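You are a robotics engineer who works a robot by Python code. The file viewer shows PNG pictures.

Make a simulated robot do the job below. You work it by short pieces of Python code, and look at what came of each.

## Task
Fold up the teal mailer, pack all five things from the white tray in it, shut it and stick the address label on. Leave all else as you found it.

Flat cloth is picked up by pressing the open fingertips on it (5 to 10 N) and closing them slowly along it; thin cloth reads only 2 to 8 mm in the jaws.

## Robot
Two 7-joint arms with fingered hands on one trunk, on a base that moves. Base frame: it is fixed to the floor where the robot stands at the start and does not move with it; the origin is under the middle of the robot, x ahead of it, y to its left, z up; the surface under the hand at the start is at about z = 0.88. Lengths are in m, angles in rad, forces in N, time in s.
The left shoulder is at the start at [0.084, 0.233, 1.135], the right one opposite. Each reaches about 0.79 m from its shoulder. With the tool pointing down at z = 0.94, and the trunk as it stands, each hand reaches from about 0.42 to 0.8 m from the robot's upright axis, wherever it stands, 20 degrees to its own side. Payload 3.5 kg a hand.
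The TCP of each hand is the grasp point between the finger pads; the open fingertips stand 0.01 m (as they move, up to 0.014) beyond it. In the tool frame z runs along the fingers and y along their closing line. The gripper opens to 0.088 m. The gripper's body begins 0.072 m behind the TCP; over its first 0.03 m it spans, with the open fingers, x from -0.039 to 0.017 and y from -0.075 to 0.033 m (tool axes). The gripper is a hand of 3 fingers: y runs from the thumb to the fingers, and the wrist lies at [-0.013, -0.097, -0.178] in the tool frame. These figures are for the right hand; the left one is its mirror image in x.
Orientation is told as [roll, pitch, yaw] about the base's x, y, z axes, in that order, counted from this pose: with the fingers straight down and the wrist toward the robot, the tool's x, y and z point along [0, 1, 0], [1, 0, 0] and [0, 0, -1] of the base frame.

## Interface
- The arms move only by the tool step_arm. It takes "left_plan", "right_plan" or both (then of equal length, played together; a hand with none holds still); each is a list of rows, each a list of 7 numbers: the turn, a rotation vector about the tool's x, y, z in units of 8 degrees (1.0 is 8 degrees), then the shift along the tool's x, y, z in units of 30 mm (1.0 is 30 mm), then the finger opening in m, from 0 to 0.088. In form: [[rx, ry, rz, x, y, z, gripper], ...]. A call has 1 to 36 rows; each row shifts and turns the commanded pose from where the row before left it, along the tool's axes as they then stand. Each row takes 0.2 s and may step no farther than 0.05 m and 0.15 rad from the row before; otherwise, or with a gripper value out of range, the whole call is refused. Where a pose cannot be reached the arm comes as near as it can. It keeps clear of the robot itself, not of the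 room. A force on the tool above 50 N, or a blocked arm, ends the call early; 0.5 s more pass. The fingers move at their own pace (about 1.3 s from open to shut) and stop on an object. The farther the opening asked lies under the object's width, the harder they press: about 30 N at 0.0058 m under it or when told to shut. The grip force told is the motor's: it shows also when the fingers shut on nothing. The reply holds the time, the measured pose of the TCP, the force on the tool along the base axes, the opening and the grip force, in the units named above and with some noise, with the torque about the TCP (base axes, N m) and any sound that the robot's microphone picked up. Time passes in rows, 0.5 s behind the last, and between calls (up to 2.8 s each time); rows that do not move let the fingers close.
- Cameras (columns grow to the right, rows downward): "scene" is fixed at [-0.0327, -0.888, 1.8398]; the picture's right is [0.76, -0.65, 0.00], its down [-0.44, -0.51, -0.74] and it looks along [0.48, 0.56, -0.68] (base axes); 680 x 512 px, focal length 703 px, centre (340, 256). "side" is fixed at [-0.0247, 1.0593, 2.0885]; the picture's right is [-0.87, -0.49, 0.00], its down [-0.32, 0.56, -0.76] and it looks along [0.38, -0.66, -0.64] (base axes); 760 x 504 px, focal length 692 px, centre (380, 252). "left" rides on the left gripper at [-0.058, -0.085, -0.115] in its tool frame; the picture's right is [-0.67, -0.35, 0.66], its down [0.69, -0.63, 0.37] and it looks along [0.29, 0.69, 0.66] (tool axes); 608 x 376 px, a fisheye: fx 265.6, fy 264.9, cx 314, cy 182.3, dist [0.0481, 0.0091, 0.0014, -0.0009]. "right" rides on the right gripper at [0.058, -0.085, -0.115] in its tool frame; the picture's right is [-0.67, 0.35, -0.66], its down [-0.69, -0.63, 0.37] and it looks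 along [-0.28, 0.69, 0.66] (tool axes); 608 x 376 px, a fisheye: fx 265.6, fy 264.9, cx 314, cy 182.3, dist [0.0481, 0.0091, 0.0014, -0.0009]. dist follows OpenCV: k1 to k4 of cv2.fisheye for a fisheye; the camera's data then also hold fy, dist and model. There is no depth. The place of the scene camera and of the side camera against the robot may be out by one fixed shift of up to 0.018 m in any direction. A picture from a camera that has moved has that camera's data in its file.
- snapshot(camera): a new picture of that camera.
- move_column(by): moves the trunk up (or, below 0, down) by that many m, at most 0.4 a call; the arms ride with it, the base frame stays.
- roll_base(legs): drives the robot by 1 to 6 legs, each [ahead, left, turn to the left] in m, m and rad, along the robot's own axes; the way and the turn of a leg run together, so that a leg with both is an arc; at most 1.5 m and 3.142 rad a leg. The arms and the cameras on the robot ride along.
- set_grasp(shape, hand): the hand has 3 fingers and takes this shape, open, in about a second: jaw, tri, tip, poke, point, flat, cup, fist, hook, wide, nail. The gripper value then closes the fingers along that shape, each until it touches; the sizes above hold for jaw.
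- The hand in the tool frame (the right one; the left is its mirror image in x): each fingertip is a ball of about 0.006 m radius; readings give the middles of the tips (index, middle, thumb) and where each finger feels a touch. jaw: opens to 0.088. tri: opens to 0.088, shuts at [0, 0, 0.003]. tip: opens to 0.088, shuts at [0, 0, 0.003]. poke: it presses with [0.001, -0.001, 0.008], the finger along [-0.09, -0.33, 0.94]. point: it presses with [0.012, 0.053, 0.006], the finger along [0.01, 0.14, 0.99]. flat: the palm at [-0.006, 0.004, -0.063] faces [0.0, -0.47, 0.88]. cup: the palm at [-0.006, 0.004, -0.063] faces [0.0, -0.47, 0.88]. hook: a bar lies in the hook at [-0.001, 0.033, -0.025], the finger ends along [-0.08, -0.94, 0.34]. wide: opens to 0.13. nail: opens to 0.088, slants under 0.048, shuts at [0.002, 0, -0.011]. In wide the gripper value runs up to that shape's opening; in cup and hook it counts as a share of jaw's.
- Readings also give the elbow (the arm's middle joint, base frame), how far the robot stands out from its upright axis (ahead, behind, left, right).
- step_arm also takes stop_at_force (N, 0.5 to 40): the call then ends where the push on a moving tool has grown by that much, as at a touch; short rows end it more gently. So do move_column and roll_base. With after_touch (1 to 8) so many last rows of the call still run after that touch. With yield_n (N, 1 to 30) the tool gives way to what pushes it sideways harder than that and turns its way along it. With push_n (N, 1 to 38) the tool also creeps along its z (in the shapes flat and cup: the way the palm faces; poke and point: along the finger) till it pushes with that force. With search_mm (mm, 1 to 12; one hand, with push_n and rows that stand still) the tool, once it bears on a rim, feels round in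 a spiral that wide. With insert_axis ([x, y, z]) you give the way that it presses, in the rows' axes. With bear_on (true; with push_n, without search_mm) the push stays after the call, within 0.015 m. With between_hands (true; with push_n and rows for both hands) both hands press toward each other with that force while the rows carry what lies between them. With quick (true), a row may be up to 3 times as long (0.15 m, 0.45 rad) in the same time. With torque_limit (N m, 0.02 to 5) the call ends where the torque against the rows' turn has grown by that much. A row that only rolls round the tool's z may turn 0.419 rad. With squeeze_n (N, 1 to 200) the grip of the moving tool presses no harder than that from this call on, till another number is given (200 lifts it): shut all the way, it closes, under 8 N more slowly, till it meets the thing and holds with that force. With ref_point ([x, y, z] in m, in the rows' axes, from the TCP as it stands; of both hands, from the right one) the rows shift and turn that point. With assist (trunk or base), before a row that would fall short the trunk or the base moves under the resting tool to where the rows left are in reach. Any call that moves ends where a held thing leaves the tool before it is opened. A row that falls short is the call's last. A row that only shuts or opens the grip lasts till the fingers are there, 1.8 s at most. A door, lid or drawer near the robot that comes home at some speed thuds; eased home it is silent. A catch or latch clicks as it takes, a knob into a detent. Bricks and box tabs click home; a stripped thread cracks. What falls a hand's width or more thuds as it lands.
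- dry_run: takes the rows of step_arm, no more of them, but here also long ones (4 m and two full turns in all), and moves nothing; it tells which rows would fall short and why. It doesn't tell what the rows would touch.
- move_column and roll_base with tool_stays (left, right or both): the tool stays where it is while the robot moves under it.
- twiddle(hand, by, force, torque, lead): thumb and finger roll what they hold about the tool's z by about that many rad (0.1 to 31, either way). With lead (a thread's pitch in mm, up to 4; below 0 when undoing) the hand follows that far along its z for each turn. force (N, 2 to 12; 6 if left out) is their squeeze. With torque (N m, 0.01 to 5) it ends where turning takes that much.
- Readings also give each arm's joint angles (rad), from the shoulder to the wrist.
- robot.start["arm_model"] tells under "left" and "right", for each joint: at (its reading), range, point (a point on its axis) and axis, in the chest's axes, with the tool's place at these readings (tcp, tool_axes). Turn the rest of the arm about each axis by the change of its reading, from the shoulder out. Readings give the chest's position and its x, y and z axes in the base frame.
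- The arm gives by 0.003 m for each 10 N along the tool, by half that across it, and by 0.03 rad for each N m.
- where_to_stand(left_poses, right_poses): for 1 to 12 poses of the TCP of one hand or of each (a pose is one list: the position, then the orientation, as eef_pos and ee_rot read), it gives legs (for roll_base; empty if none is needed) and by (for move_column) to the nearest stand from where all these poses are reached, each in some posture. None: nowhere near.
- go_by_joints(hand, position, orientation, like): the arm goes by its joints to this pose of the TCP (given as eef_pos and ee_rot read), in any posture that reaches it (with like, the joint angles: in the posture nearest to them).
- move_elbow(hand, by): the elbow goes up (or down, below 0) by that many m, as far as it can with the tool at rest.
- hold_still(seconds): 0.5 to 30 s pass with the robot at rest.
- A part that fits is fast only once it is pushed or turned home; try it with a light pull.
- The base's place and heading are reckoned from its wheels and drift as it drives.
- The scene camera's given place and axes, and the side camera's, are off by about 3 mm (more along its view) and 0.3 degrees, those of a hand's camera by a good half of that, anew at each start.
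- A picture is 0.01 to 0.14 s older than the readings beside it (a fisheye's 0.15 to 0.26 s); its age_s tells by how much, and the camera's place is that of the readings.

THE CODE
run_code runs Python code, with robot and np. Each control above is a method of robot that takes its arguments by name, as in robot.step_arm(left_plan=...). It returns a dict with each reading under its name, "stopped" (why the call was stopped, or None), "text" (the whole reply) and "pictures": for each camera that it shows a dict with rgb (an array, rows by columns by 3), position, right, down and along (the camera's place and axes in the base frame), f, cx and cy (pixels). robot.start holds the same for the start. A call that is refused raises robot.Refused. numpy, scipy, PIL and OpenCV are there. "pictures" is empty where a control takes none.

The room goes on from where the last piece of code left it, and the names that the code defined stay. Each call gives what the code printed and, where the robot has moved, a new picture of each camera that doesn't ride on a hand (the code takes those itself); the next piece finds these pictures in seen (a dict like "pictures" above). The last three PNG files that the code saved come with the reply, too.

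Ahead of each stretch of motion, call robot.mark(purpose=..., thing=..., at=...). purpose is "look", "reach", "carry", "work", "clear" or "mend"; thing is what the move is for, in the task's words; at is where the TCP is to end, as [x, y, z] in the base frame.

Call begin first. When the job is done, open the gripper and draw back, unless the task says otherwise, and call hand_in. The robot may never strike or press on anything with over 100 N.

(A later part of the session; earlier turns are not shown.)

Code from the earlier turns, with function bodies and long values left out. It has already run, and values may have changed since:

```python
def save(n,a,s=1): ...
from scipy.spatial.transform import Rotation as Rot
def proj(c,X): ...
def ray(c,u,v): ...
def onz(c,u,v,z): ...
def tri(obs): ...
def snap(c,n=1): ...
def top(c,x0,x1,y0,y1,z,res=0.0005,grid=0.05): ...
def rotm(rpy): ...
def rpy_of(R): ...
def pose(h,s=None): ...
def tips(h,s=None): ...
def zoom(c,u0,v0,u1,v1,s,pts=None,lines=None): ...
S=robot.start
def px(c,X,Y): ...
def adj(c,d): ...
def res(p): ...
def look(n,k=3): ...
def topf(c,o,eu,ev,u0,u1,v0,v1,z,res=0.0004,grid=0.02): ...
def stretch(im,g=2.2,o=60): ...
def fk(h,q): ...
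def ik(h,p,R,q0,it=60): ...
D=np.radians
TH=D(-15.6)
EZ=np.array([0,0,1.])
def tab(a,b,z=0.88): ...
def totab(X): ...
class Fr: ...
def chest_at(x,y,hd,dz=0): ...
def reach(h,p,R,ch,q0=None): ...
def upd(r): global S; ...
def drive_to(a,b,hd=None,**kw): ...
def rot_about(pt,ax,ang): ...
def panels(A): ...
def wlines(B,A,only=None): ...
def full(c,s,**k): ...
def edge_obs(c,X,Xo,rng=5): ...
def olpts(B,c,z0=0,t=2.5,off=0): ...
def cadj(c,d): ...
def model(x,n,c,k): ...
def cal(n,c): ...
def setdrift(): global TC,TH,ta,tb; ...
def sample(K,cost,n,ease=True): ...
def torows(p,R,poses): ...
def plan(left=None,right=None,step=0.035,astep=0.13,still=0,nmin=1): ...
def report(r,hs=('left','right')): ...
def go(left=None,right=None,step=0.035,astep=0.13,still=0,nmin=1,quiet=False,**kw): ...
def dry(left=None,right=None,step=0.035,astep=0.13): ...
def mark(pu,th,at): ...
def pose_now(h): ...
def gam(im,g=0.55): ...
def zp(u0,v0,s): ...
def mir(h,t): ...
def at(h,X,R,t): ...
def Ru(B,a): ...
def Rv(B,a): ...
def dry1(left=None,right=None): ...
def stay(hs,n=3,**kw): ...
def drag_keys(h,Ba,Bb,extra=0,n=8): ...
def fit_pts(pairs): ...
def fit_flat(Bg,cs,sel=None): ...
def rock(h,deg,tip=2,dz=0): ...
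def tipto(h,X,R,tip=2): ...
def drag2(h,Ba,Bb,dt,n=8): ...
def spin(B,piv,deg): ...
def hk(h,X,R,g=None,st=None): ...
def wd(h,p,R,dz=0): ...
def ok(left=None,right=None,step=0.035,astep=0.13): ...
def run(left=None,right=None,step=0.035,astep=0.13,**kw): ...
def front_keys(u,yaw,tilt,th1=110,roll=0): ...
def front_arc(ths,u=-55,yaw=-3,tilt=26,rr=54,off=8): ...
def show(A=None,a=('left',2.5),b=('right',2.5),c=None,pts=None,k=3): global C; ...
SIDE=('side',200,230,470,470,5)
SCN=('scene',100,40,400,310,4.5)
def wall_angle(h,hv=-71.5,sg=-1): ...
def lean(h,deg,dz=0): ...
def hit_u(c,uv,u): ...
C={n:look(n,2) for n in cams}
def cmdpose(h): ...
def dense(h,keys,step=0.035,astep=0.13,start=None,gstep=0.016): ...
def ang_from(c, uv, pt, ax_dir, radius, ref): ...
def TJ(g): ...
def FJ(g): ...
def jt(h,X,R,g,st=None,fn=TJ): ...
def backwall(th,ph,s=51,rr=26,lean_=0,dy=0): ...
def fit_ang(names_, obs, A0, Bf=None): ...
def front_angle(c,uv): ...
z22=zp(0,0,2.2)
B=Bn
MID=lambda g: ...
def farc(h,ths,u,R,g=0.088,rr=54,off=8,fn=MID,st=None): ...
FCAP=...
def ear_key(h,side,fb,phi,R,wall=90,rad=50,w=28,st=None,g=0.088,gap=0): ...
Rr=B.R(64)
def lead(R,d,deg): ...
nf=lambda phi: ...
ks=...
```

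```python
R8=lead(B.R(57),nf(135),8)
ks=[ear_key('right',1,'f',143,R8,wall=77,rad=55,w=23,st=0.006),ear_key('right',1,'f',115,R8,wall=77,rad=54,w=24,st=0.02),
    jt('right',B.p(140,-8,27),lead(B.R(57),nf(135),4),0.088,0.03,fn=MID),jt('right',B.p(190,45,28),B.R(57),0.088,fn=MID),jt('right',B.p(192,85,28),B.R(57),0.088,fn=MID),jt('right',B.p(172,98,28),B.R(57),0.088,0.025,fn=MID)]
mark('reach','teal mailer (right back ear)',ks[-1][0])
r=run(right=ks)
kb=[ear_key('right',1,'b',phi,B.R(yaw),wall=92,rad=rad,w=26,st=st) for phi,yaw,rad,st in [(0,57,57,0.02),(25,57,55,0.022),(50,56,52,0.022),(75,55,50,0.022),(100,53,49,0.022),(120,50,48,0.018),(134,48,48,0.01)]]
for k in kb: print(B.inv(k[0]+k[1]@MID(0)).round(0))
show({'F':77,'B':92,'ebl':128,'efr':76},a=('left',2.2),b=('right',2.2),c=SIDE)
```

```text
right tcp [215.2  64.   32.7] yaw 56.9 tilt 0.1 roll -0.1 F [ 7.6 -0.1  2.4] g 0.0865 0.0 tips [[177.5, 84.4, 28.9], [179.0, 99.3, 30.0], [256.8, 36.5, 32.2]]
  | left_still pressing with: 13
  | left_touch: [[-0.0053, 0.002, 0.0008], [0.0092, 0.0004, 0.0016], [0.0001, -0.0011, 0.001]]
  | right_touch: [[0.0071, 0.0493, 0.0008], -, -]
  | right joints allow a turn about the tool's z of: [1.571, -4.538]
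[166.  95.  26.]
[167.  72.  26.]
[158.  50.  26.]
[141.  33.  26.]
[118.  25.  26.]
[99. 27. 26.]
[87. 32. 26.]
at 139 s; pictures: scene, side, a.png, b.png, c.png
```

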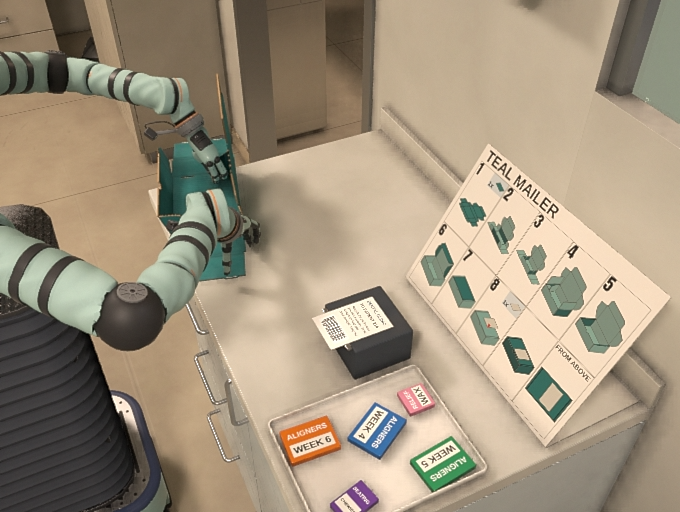

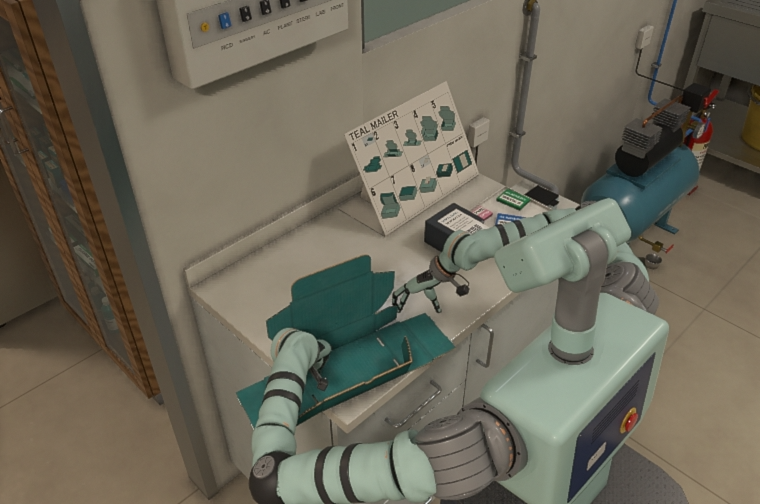

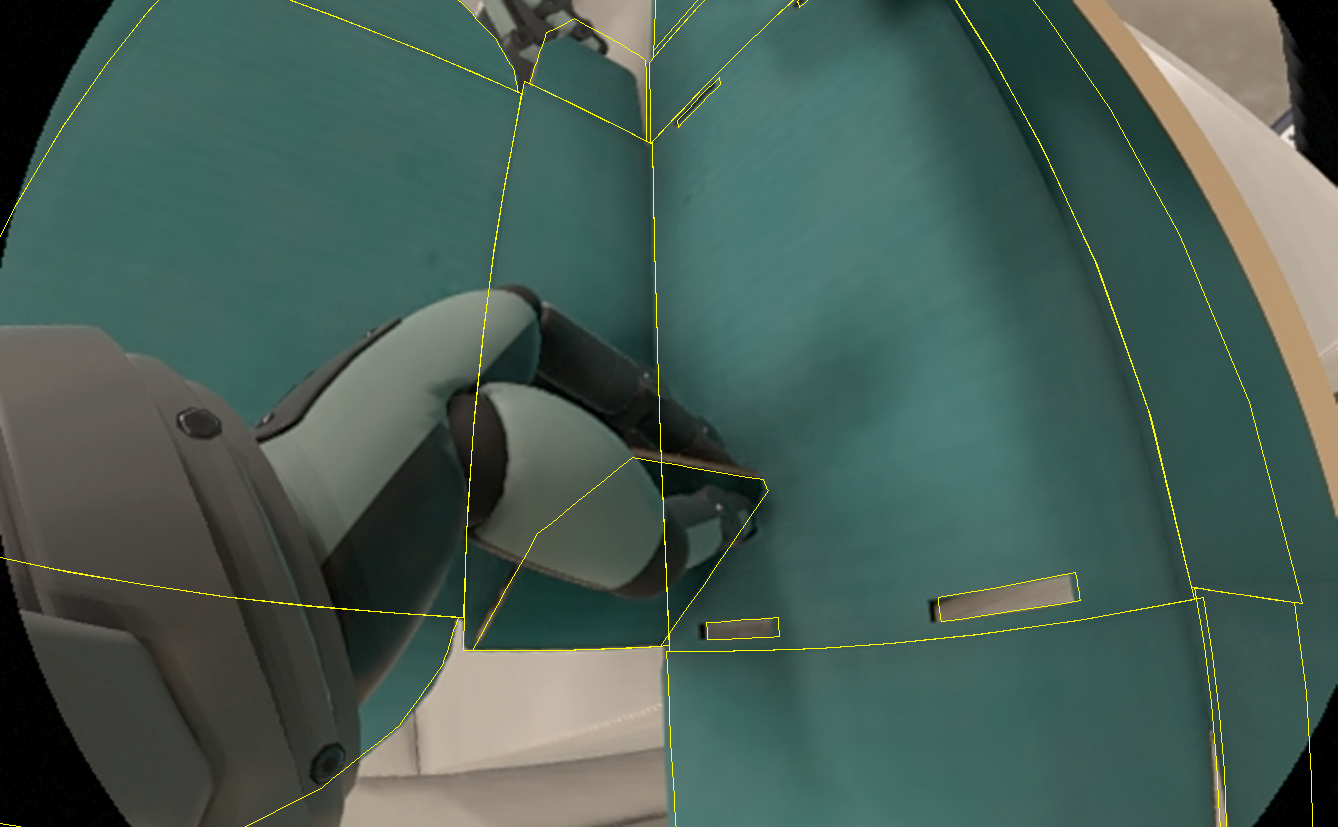

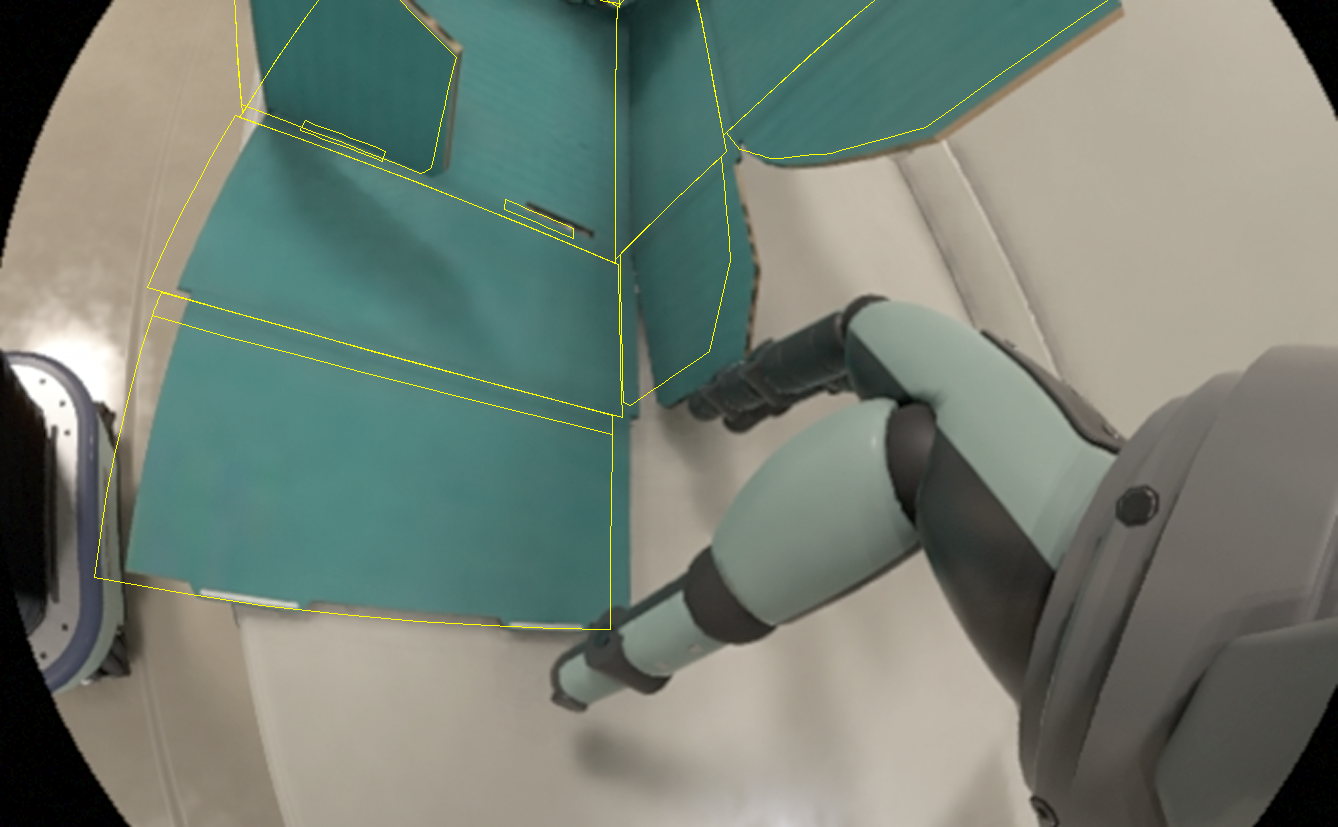

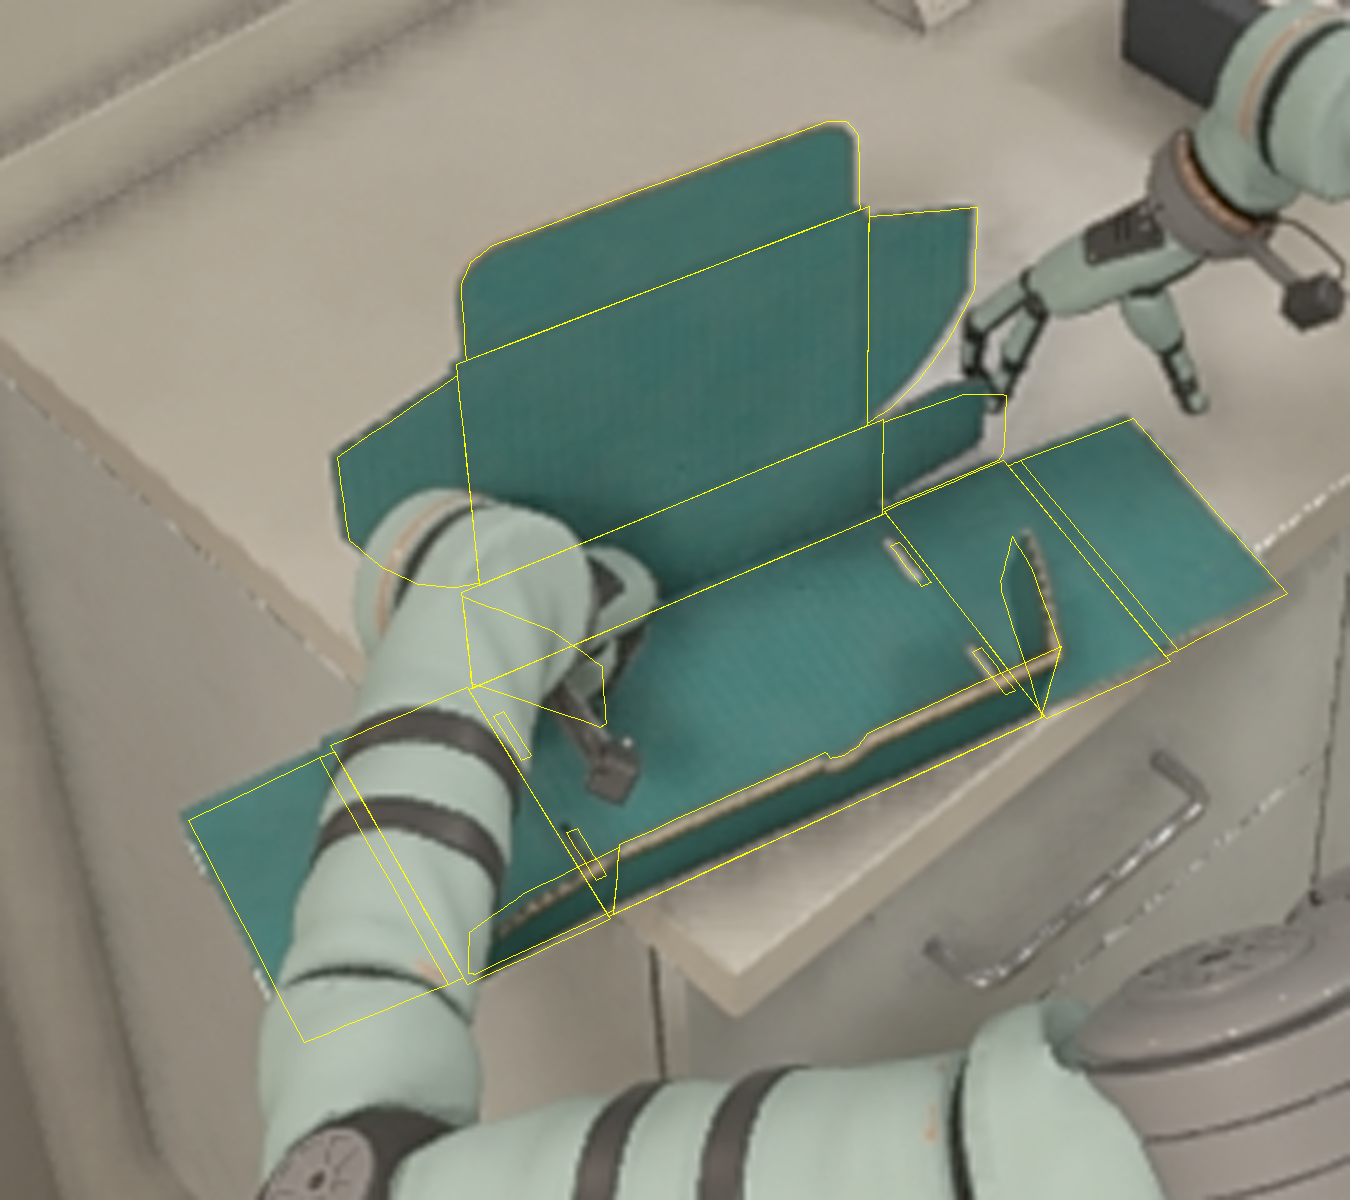

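```python
ks=[jt('right',B.p(189,103,28),B.R(57),0.088,0.015,fn=MID),jt('right',B.p(184,116,27),B.R(57),0.088,0.02,fn=MID),jt('right',B.p(166,114,26),B.R(57),0.088,0.02,fn=MID)]
mark('mend','teal mailer (get behind the right back ear)',ks[-1][0])
r=run(right=ks)
show({'F':76,'B':92,'ebl':128,'efr':72,'ebr':-7},a=('left',2.2),b=('right',2.2),c=SCN)
```

```text
right tcp [203.1  78.   28. ] yaw 56.6 tilt 0.2 roll -0.2 F [ 5.8  3.3 -0.3] g 0.0855 0.1 tips [[159.1, 104.1, 26.2], [167.2, 113.5, 25.4], [244.6, 50.3, 27.4]]
  | left_still pressing with: 13
  | left_touch: [[-0.0057, 0.0022, 0.0018], [0.0092, -0.0003, 0.0025], [0.0003, -0.0021, 0.0014]]
  | right_touch: [[0.0069, 0.052, -0.0121], -, -]
  | right joints allow a turn about the tool's z of: [1.571, -4.363]
at 141 s; pictures: scene, side, a.png, b.png, c.png
```

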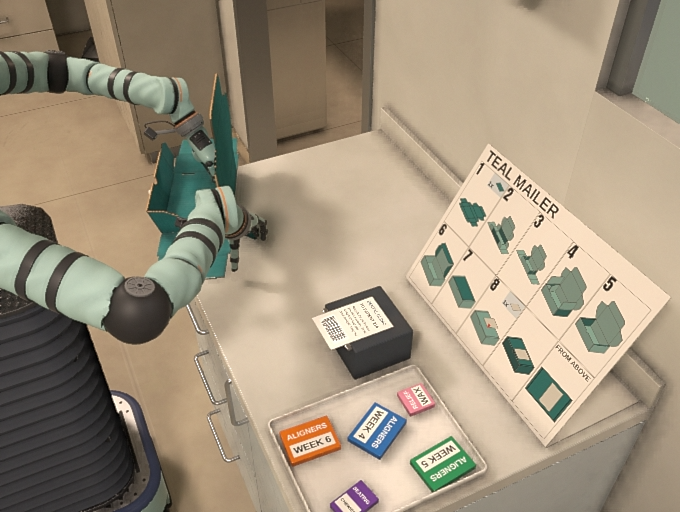

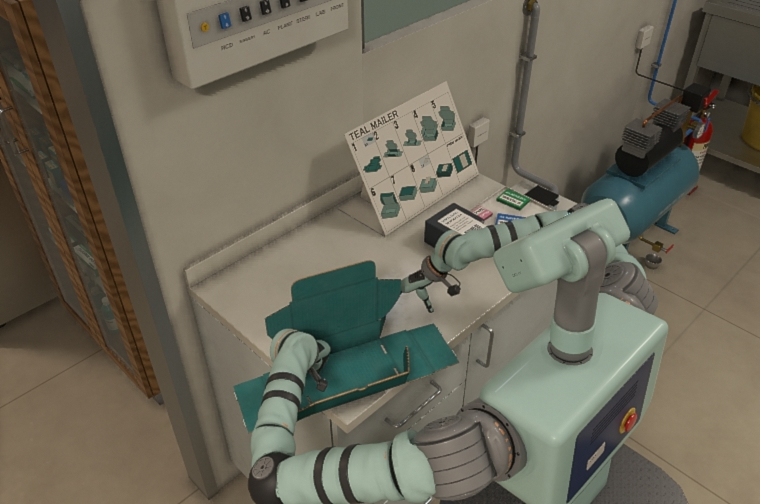

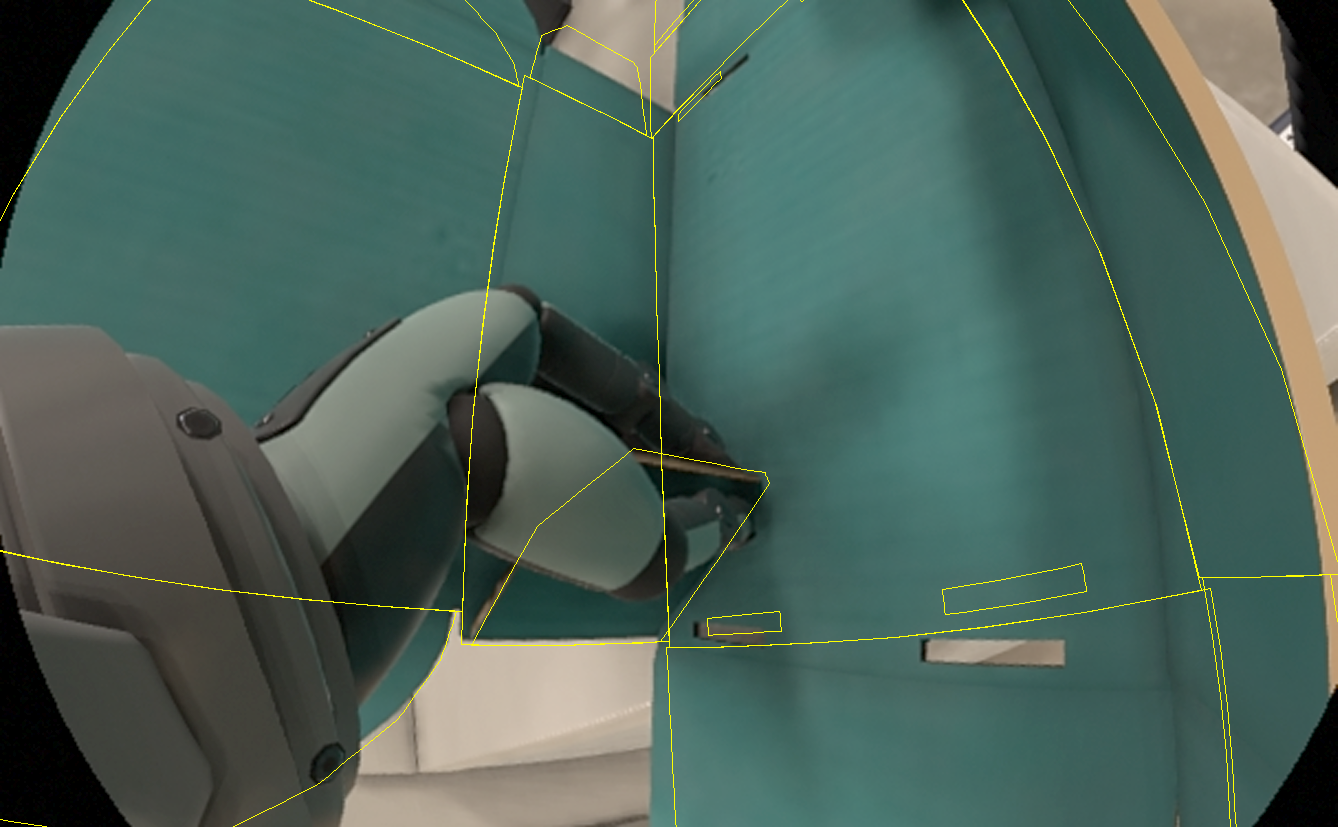

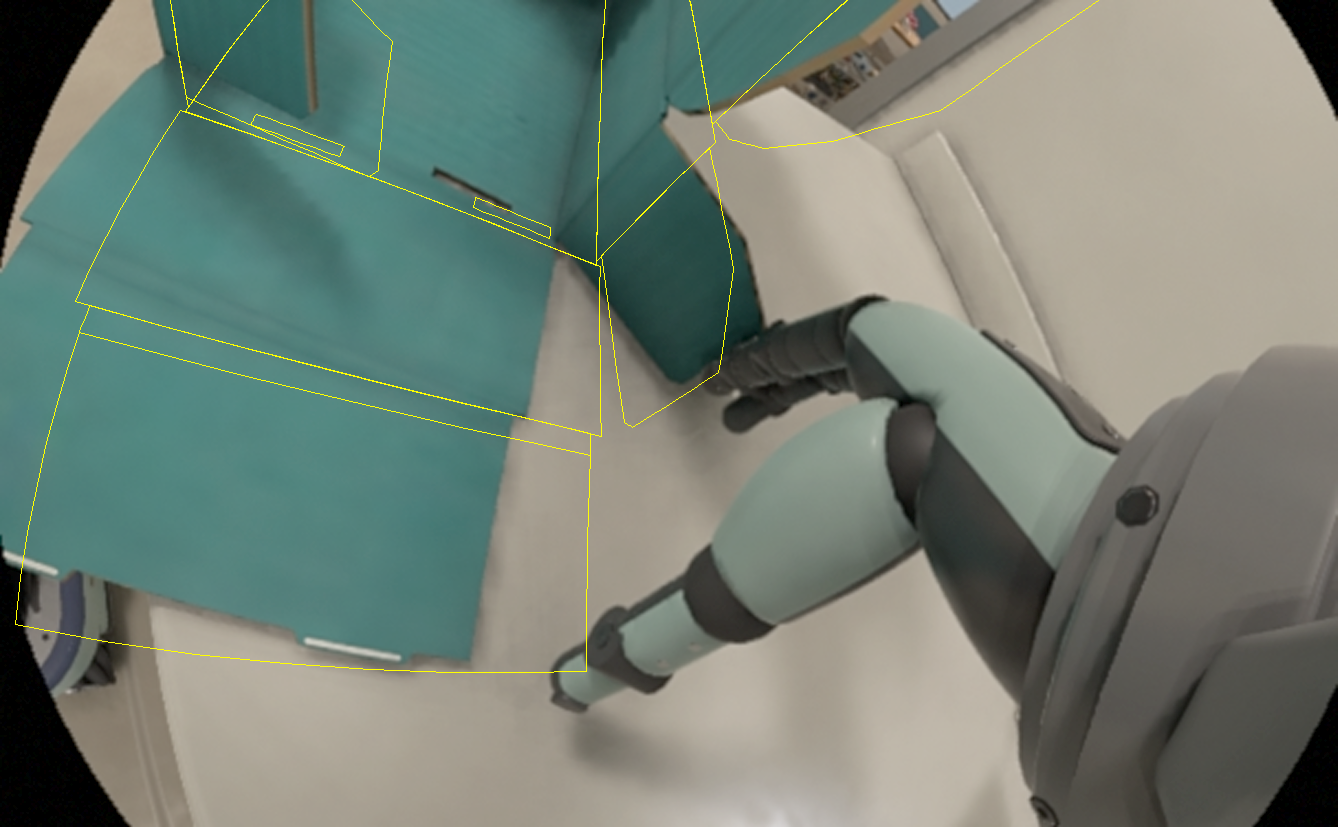

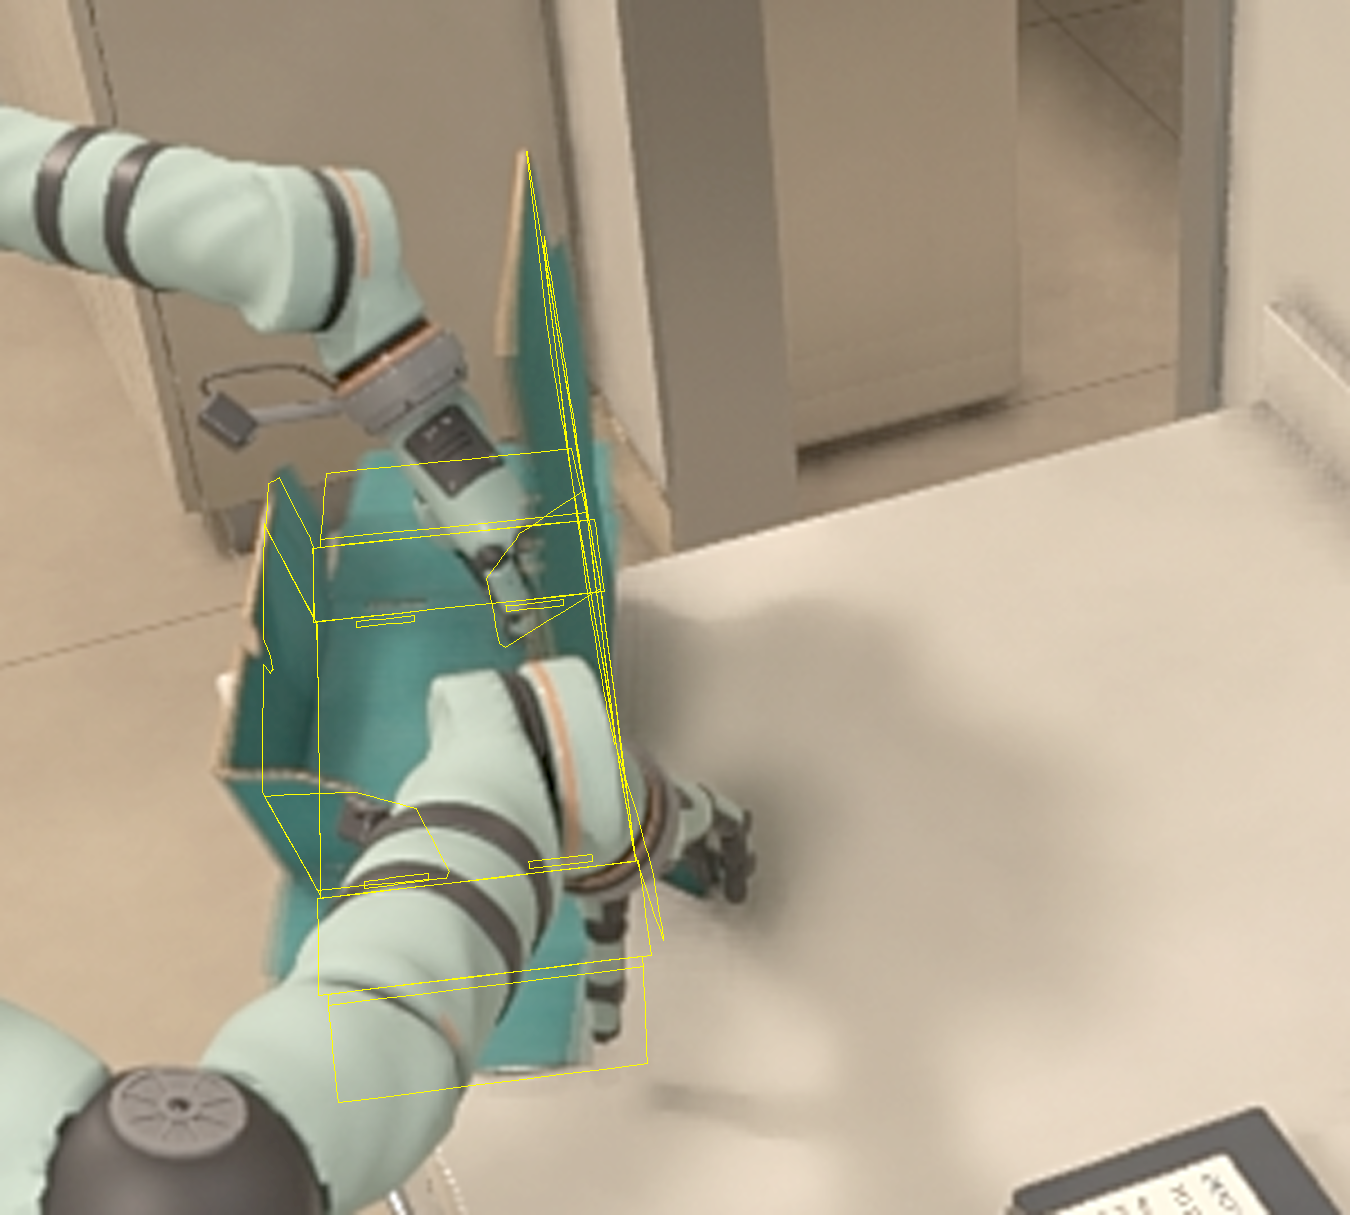

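```python
prs=[((-102,37.5),onz(C['left'],*z22(732,633),0.882)),((-102,-37.5),onz(C['left'],*z22(995,653),0.882)),
     ((102,37.5),onz(C['right'],*z22(473,189),0.8825)),((243.5,65.5),onz(C['right'],*z22(470,658),0.883)),((174,-73),onz(C['right'],*z22(22,217),0.883)),((174,73),onz(C['right'],*z22(529,415),0.883))]
Bn,e=fit_pts(prs); print(e,totab(Bn.o),np.degrees(Bn.hd-TH))
for a_,X in prs: print(a_,Bn.inv(X).round(1))
B=Bn; report(S)
print('ear bottom tip',B.inv(onz(C['right'],*z22(672,382),0.885)).round(1))
show({'F':74,'B':92,'ebl':120,'efr':70,'ebr':-45},a=('left',2.2),b=('right',2.2),c=SIDE)
```

```text
0.0012913021773515165 [0.0913 0.0969 0.88  ] -20.920493295545974
(-102, 37.5) [-100.6   37.6    2. ]
(-102, -37.5) [-101.5  -38.     2. ]
(102, 37.5) [100.7  38.2   2.5]
(243.5, 65.5) [242.8  64.8   3. ]
(174, -73) [173.7 -72.4   3. ]
(174, 73) [174.4  72.8   3. ]
left tcp [-68.1  28.5  13. ] yaw -53.5 tilt -0.2 roll 13.7 F [-3.6 -5.  13.6] g 0.0026 29.9 tips [[-62.7, 28.1, 10.0], [-70.4, 39.5, 13.1], [-71.6, 23.7, 12.1]]
right tcp [201.4 105.3  28. ] yaw 62.6 tilt 0.2 roll -0.2 F [ 5.5  3.9 -0.3] g 0.0855 0.1 tips [[154.9, 126.6, 26.2], [161.9, 136.8, 25.4], [245.6, 82.1, 27.4]]
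  | left_still pressing with: 13
  | left_touch: [[-0.0057, 0.0022, 0.0018], [0.0092, -0.0003, 0.0025], [0.0003, -0.0021, 0.0014]]
  | right_touch: [[0.0069, 0.052, -0.0121], -, -]
  | right joints allow a turn about the tool's z of: [1.571, -4.363]
ear bottom tip [144.3 123.3   5. ]
at 141 s; pictures: a.png, b.png, c.png
```

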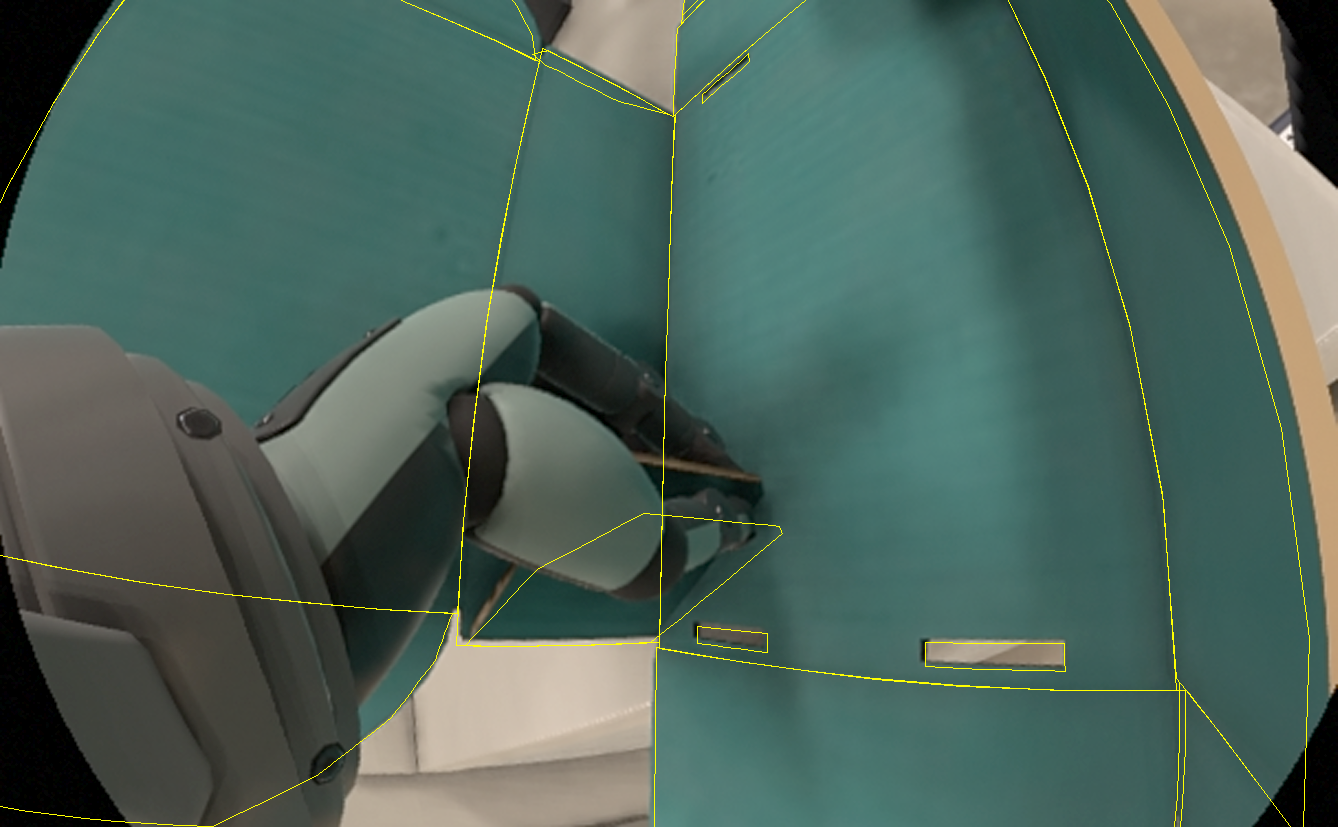

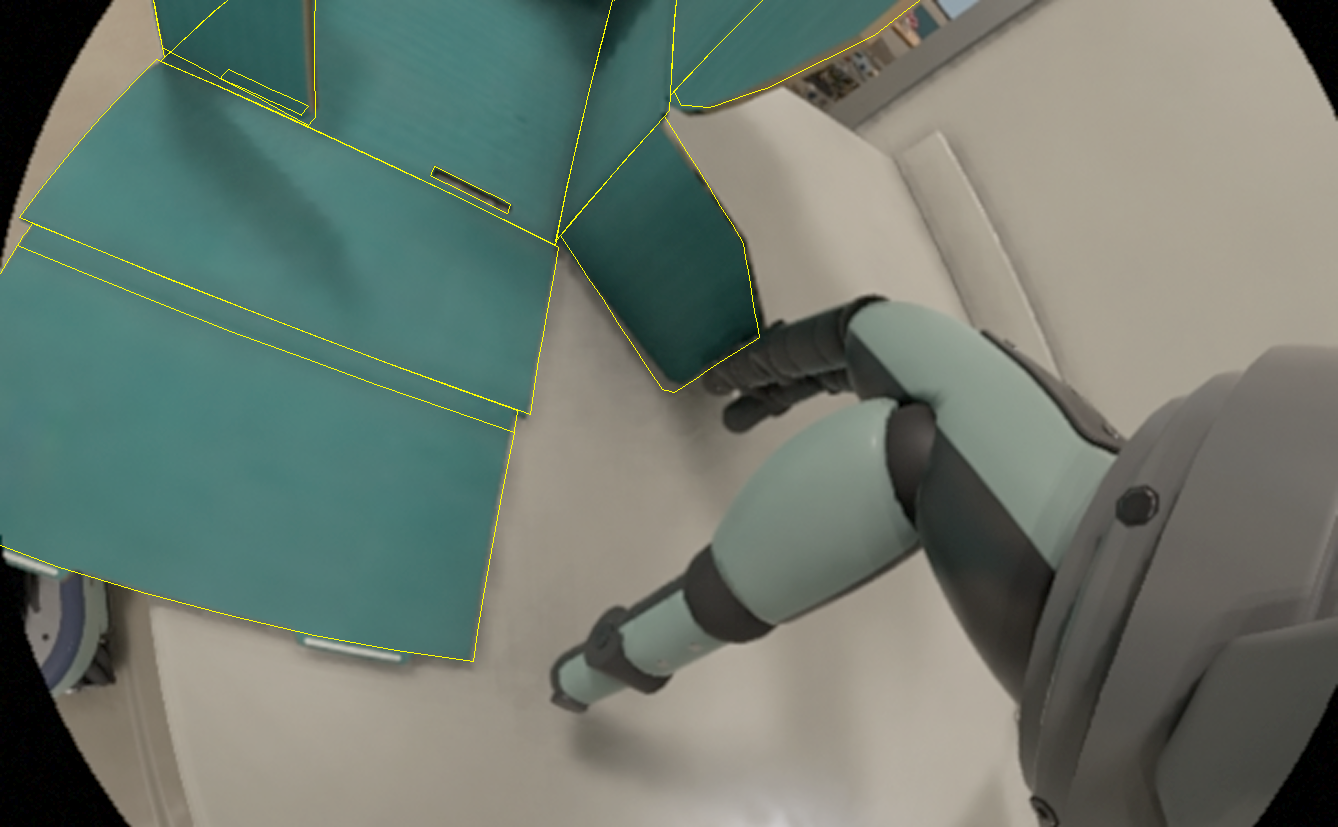

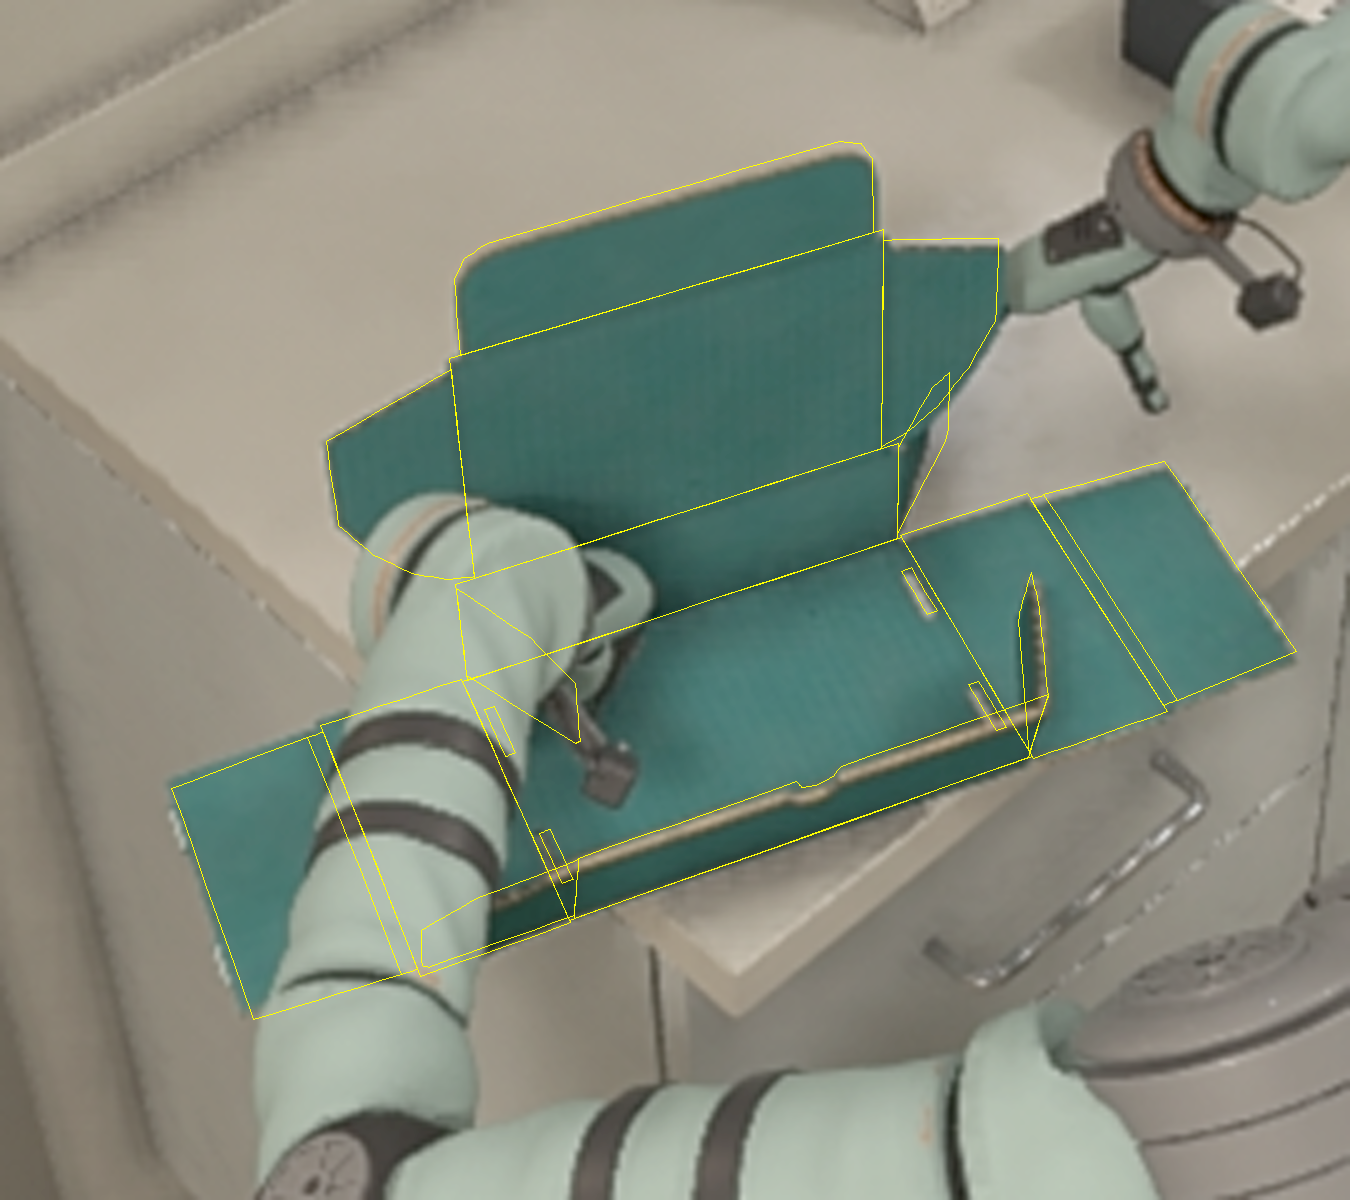

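```python
Rb=B.R(62)
ks=[jt('right',B.p(173,150,26),Rb,0.088,0.015,fn=MID),jt('right',B.p(163,159,26),Rb,0.088,0.015,fn=MID)]
mark('mend','teal mailer (free the right back ear)',ks[-1][0])
r=run(right=ks)
show({'F':72,'B':92,'ebl':130,'efr':70,'ebr':-26},a=('left',2.2),b=('right',2.2),c=SIDE)
```

```text
right tcp [199.3 125.7  28.2] yaw 63.0 tilt -0.1 roll 0.3 F [-0.2 -0.3  0.3] g 0.0858 0.1 tips [[152.9, 143.1, 25.4], [159.7, 156.9, 25.3], [243.6, 102.8, 27.9]]
  | left_still pressing with: 13
  | left_touch: [[-0.0045, 0.0018, 0.0027], [0.008, 0.0013, 0.0027], [-0.0005, -0.0015, 0.0003]]
  | right joints allow a turn about the tool's z of: [1.745, -4.363]
at 142 s; pictures: scene, side, a.png, b.png, c.png
```

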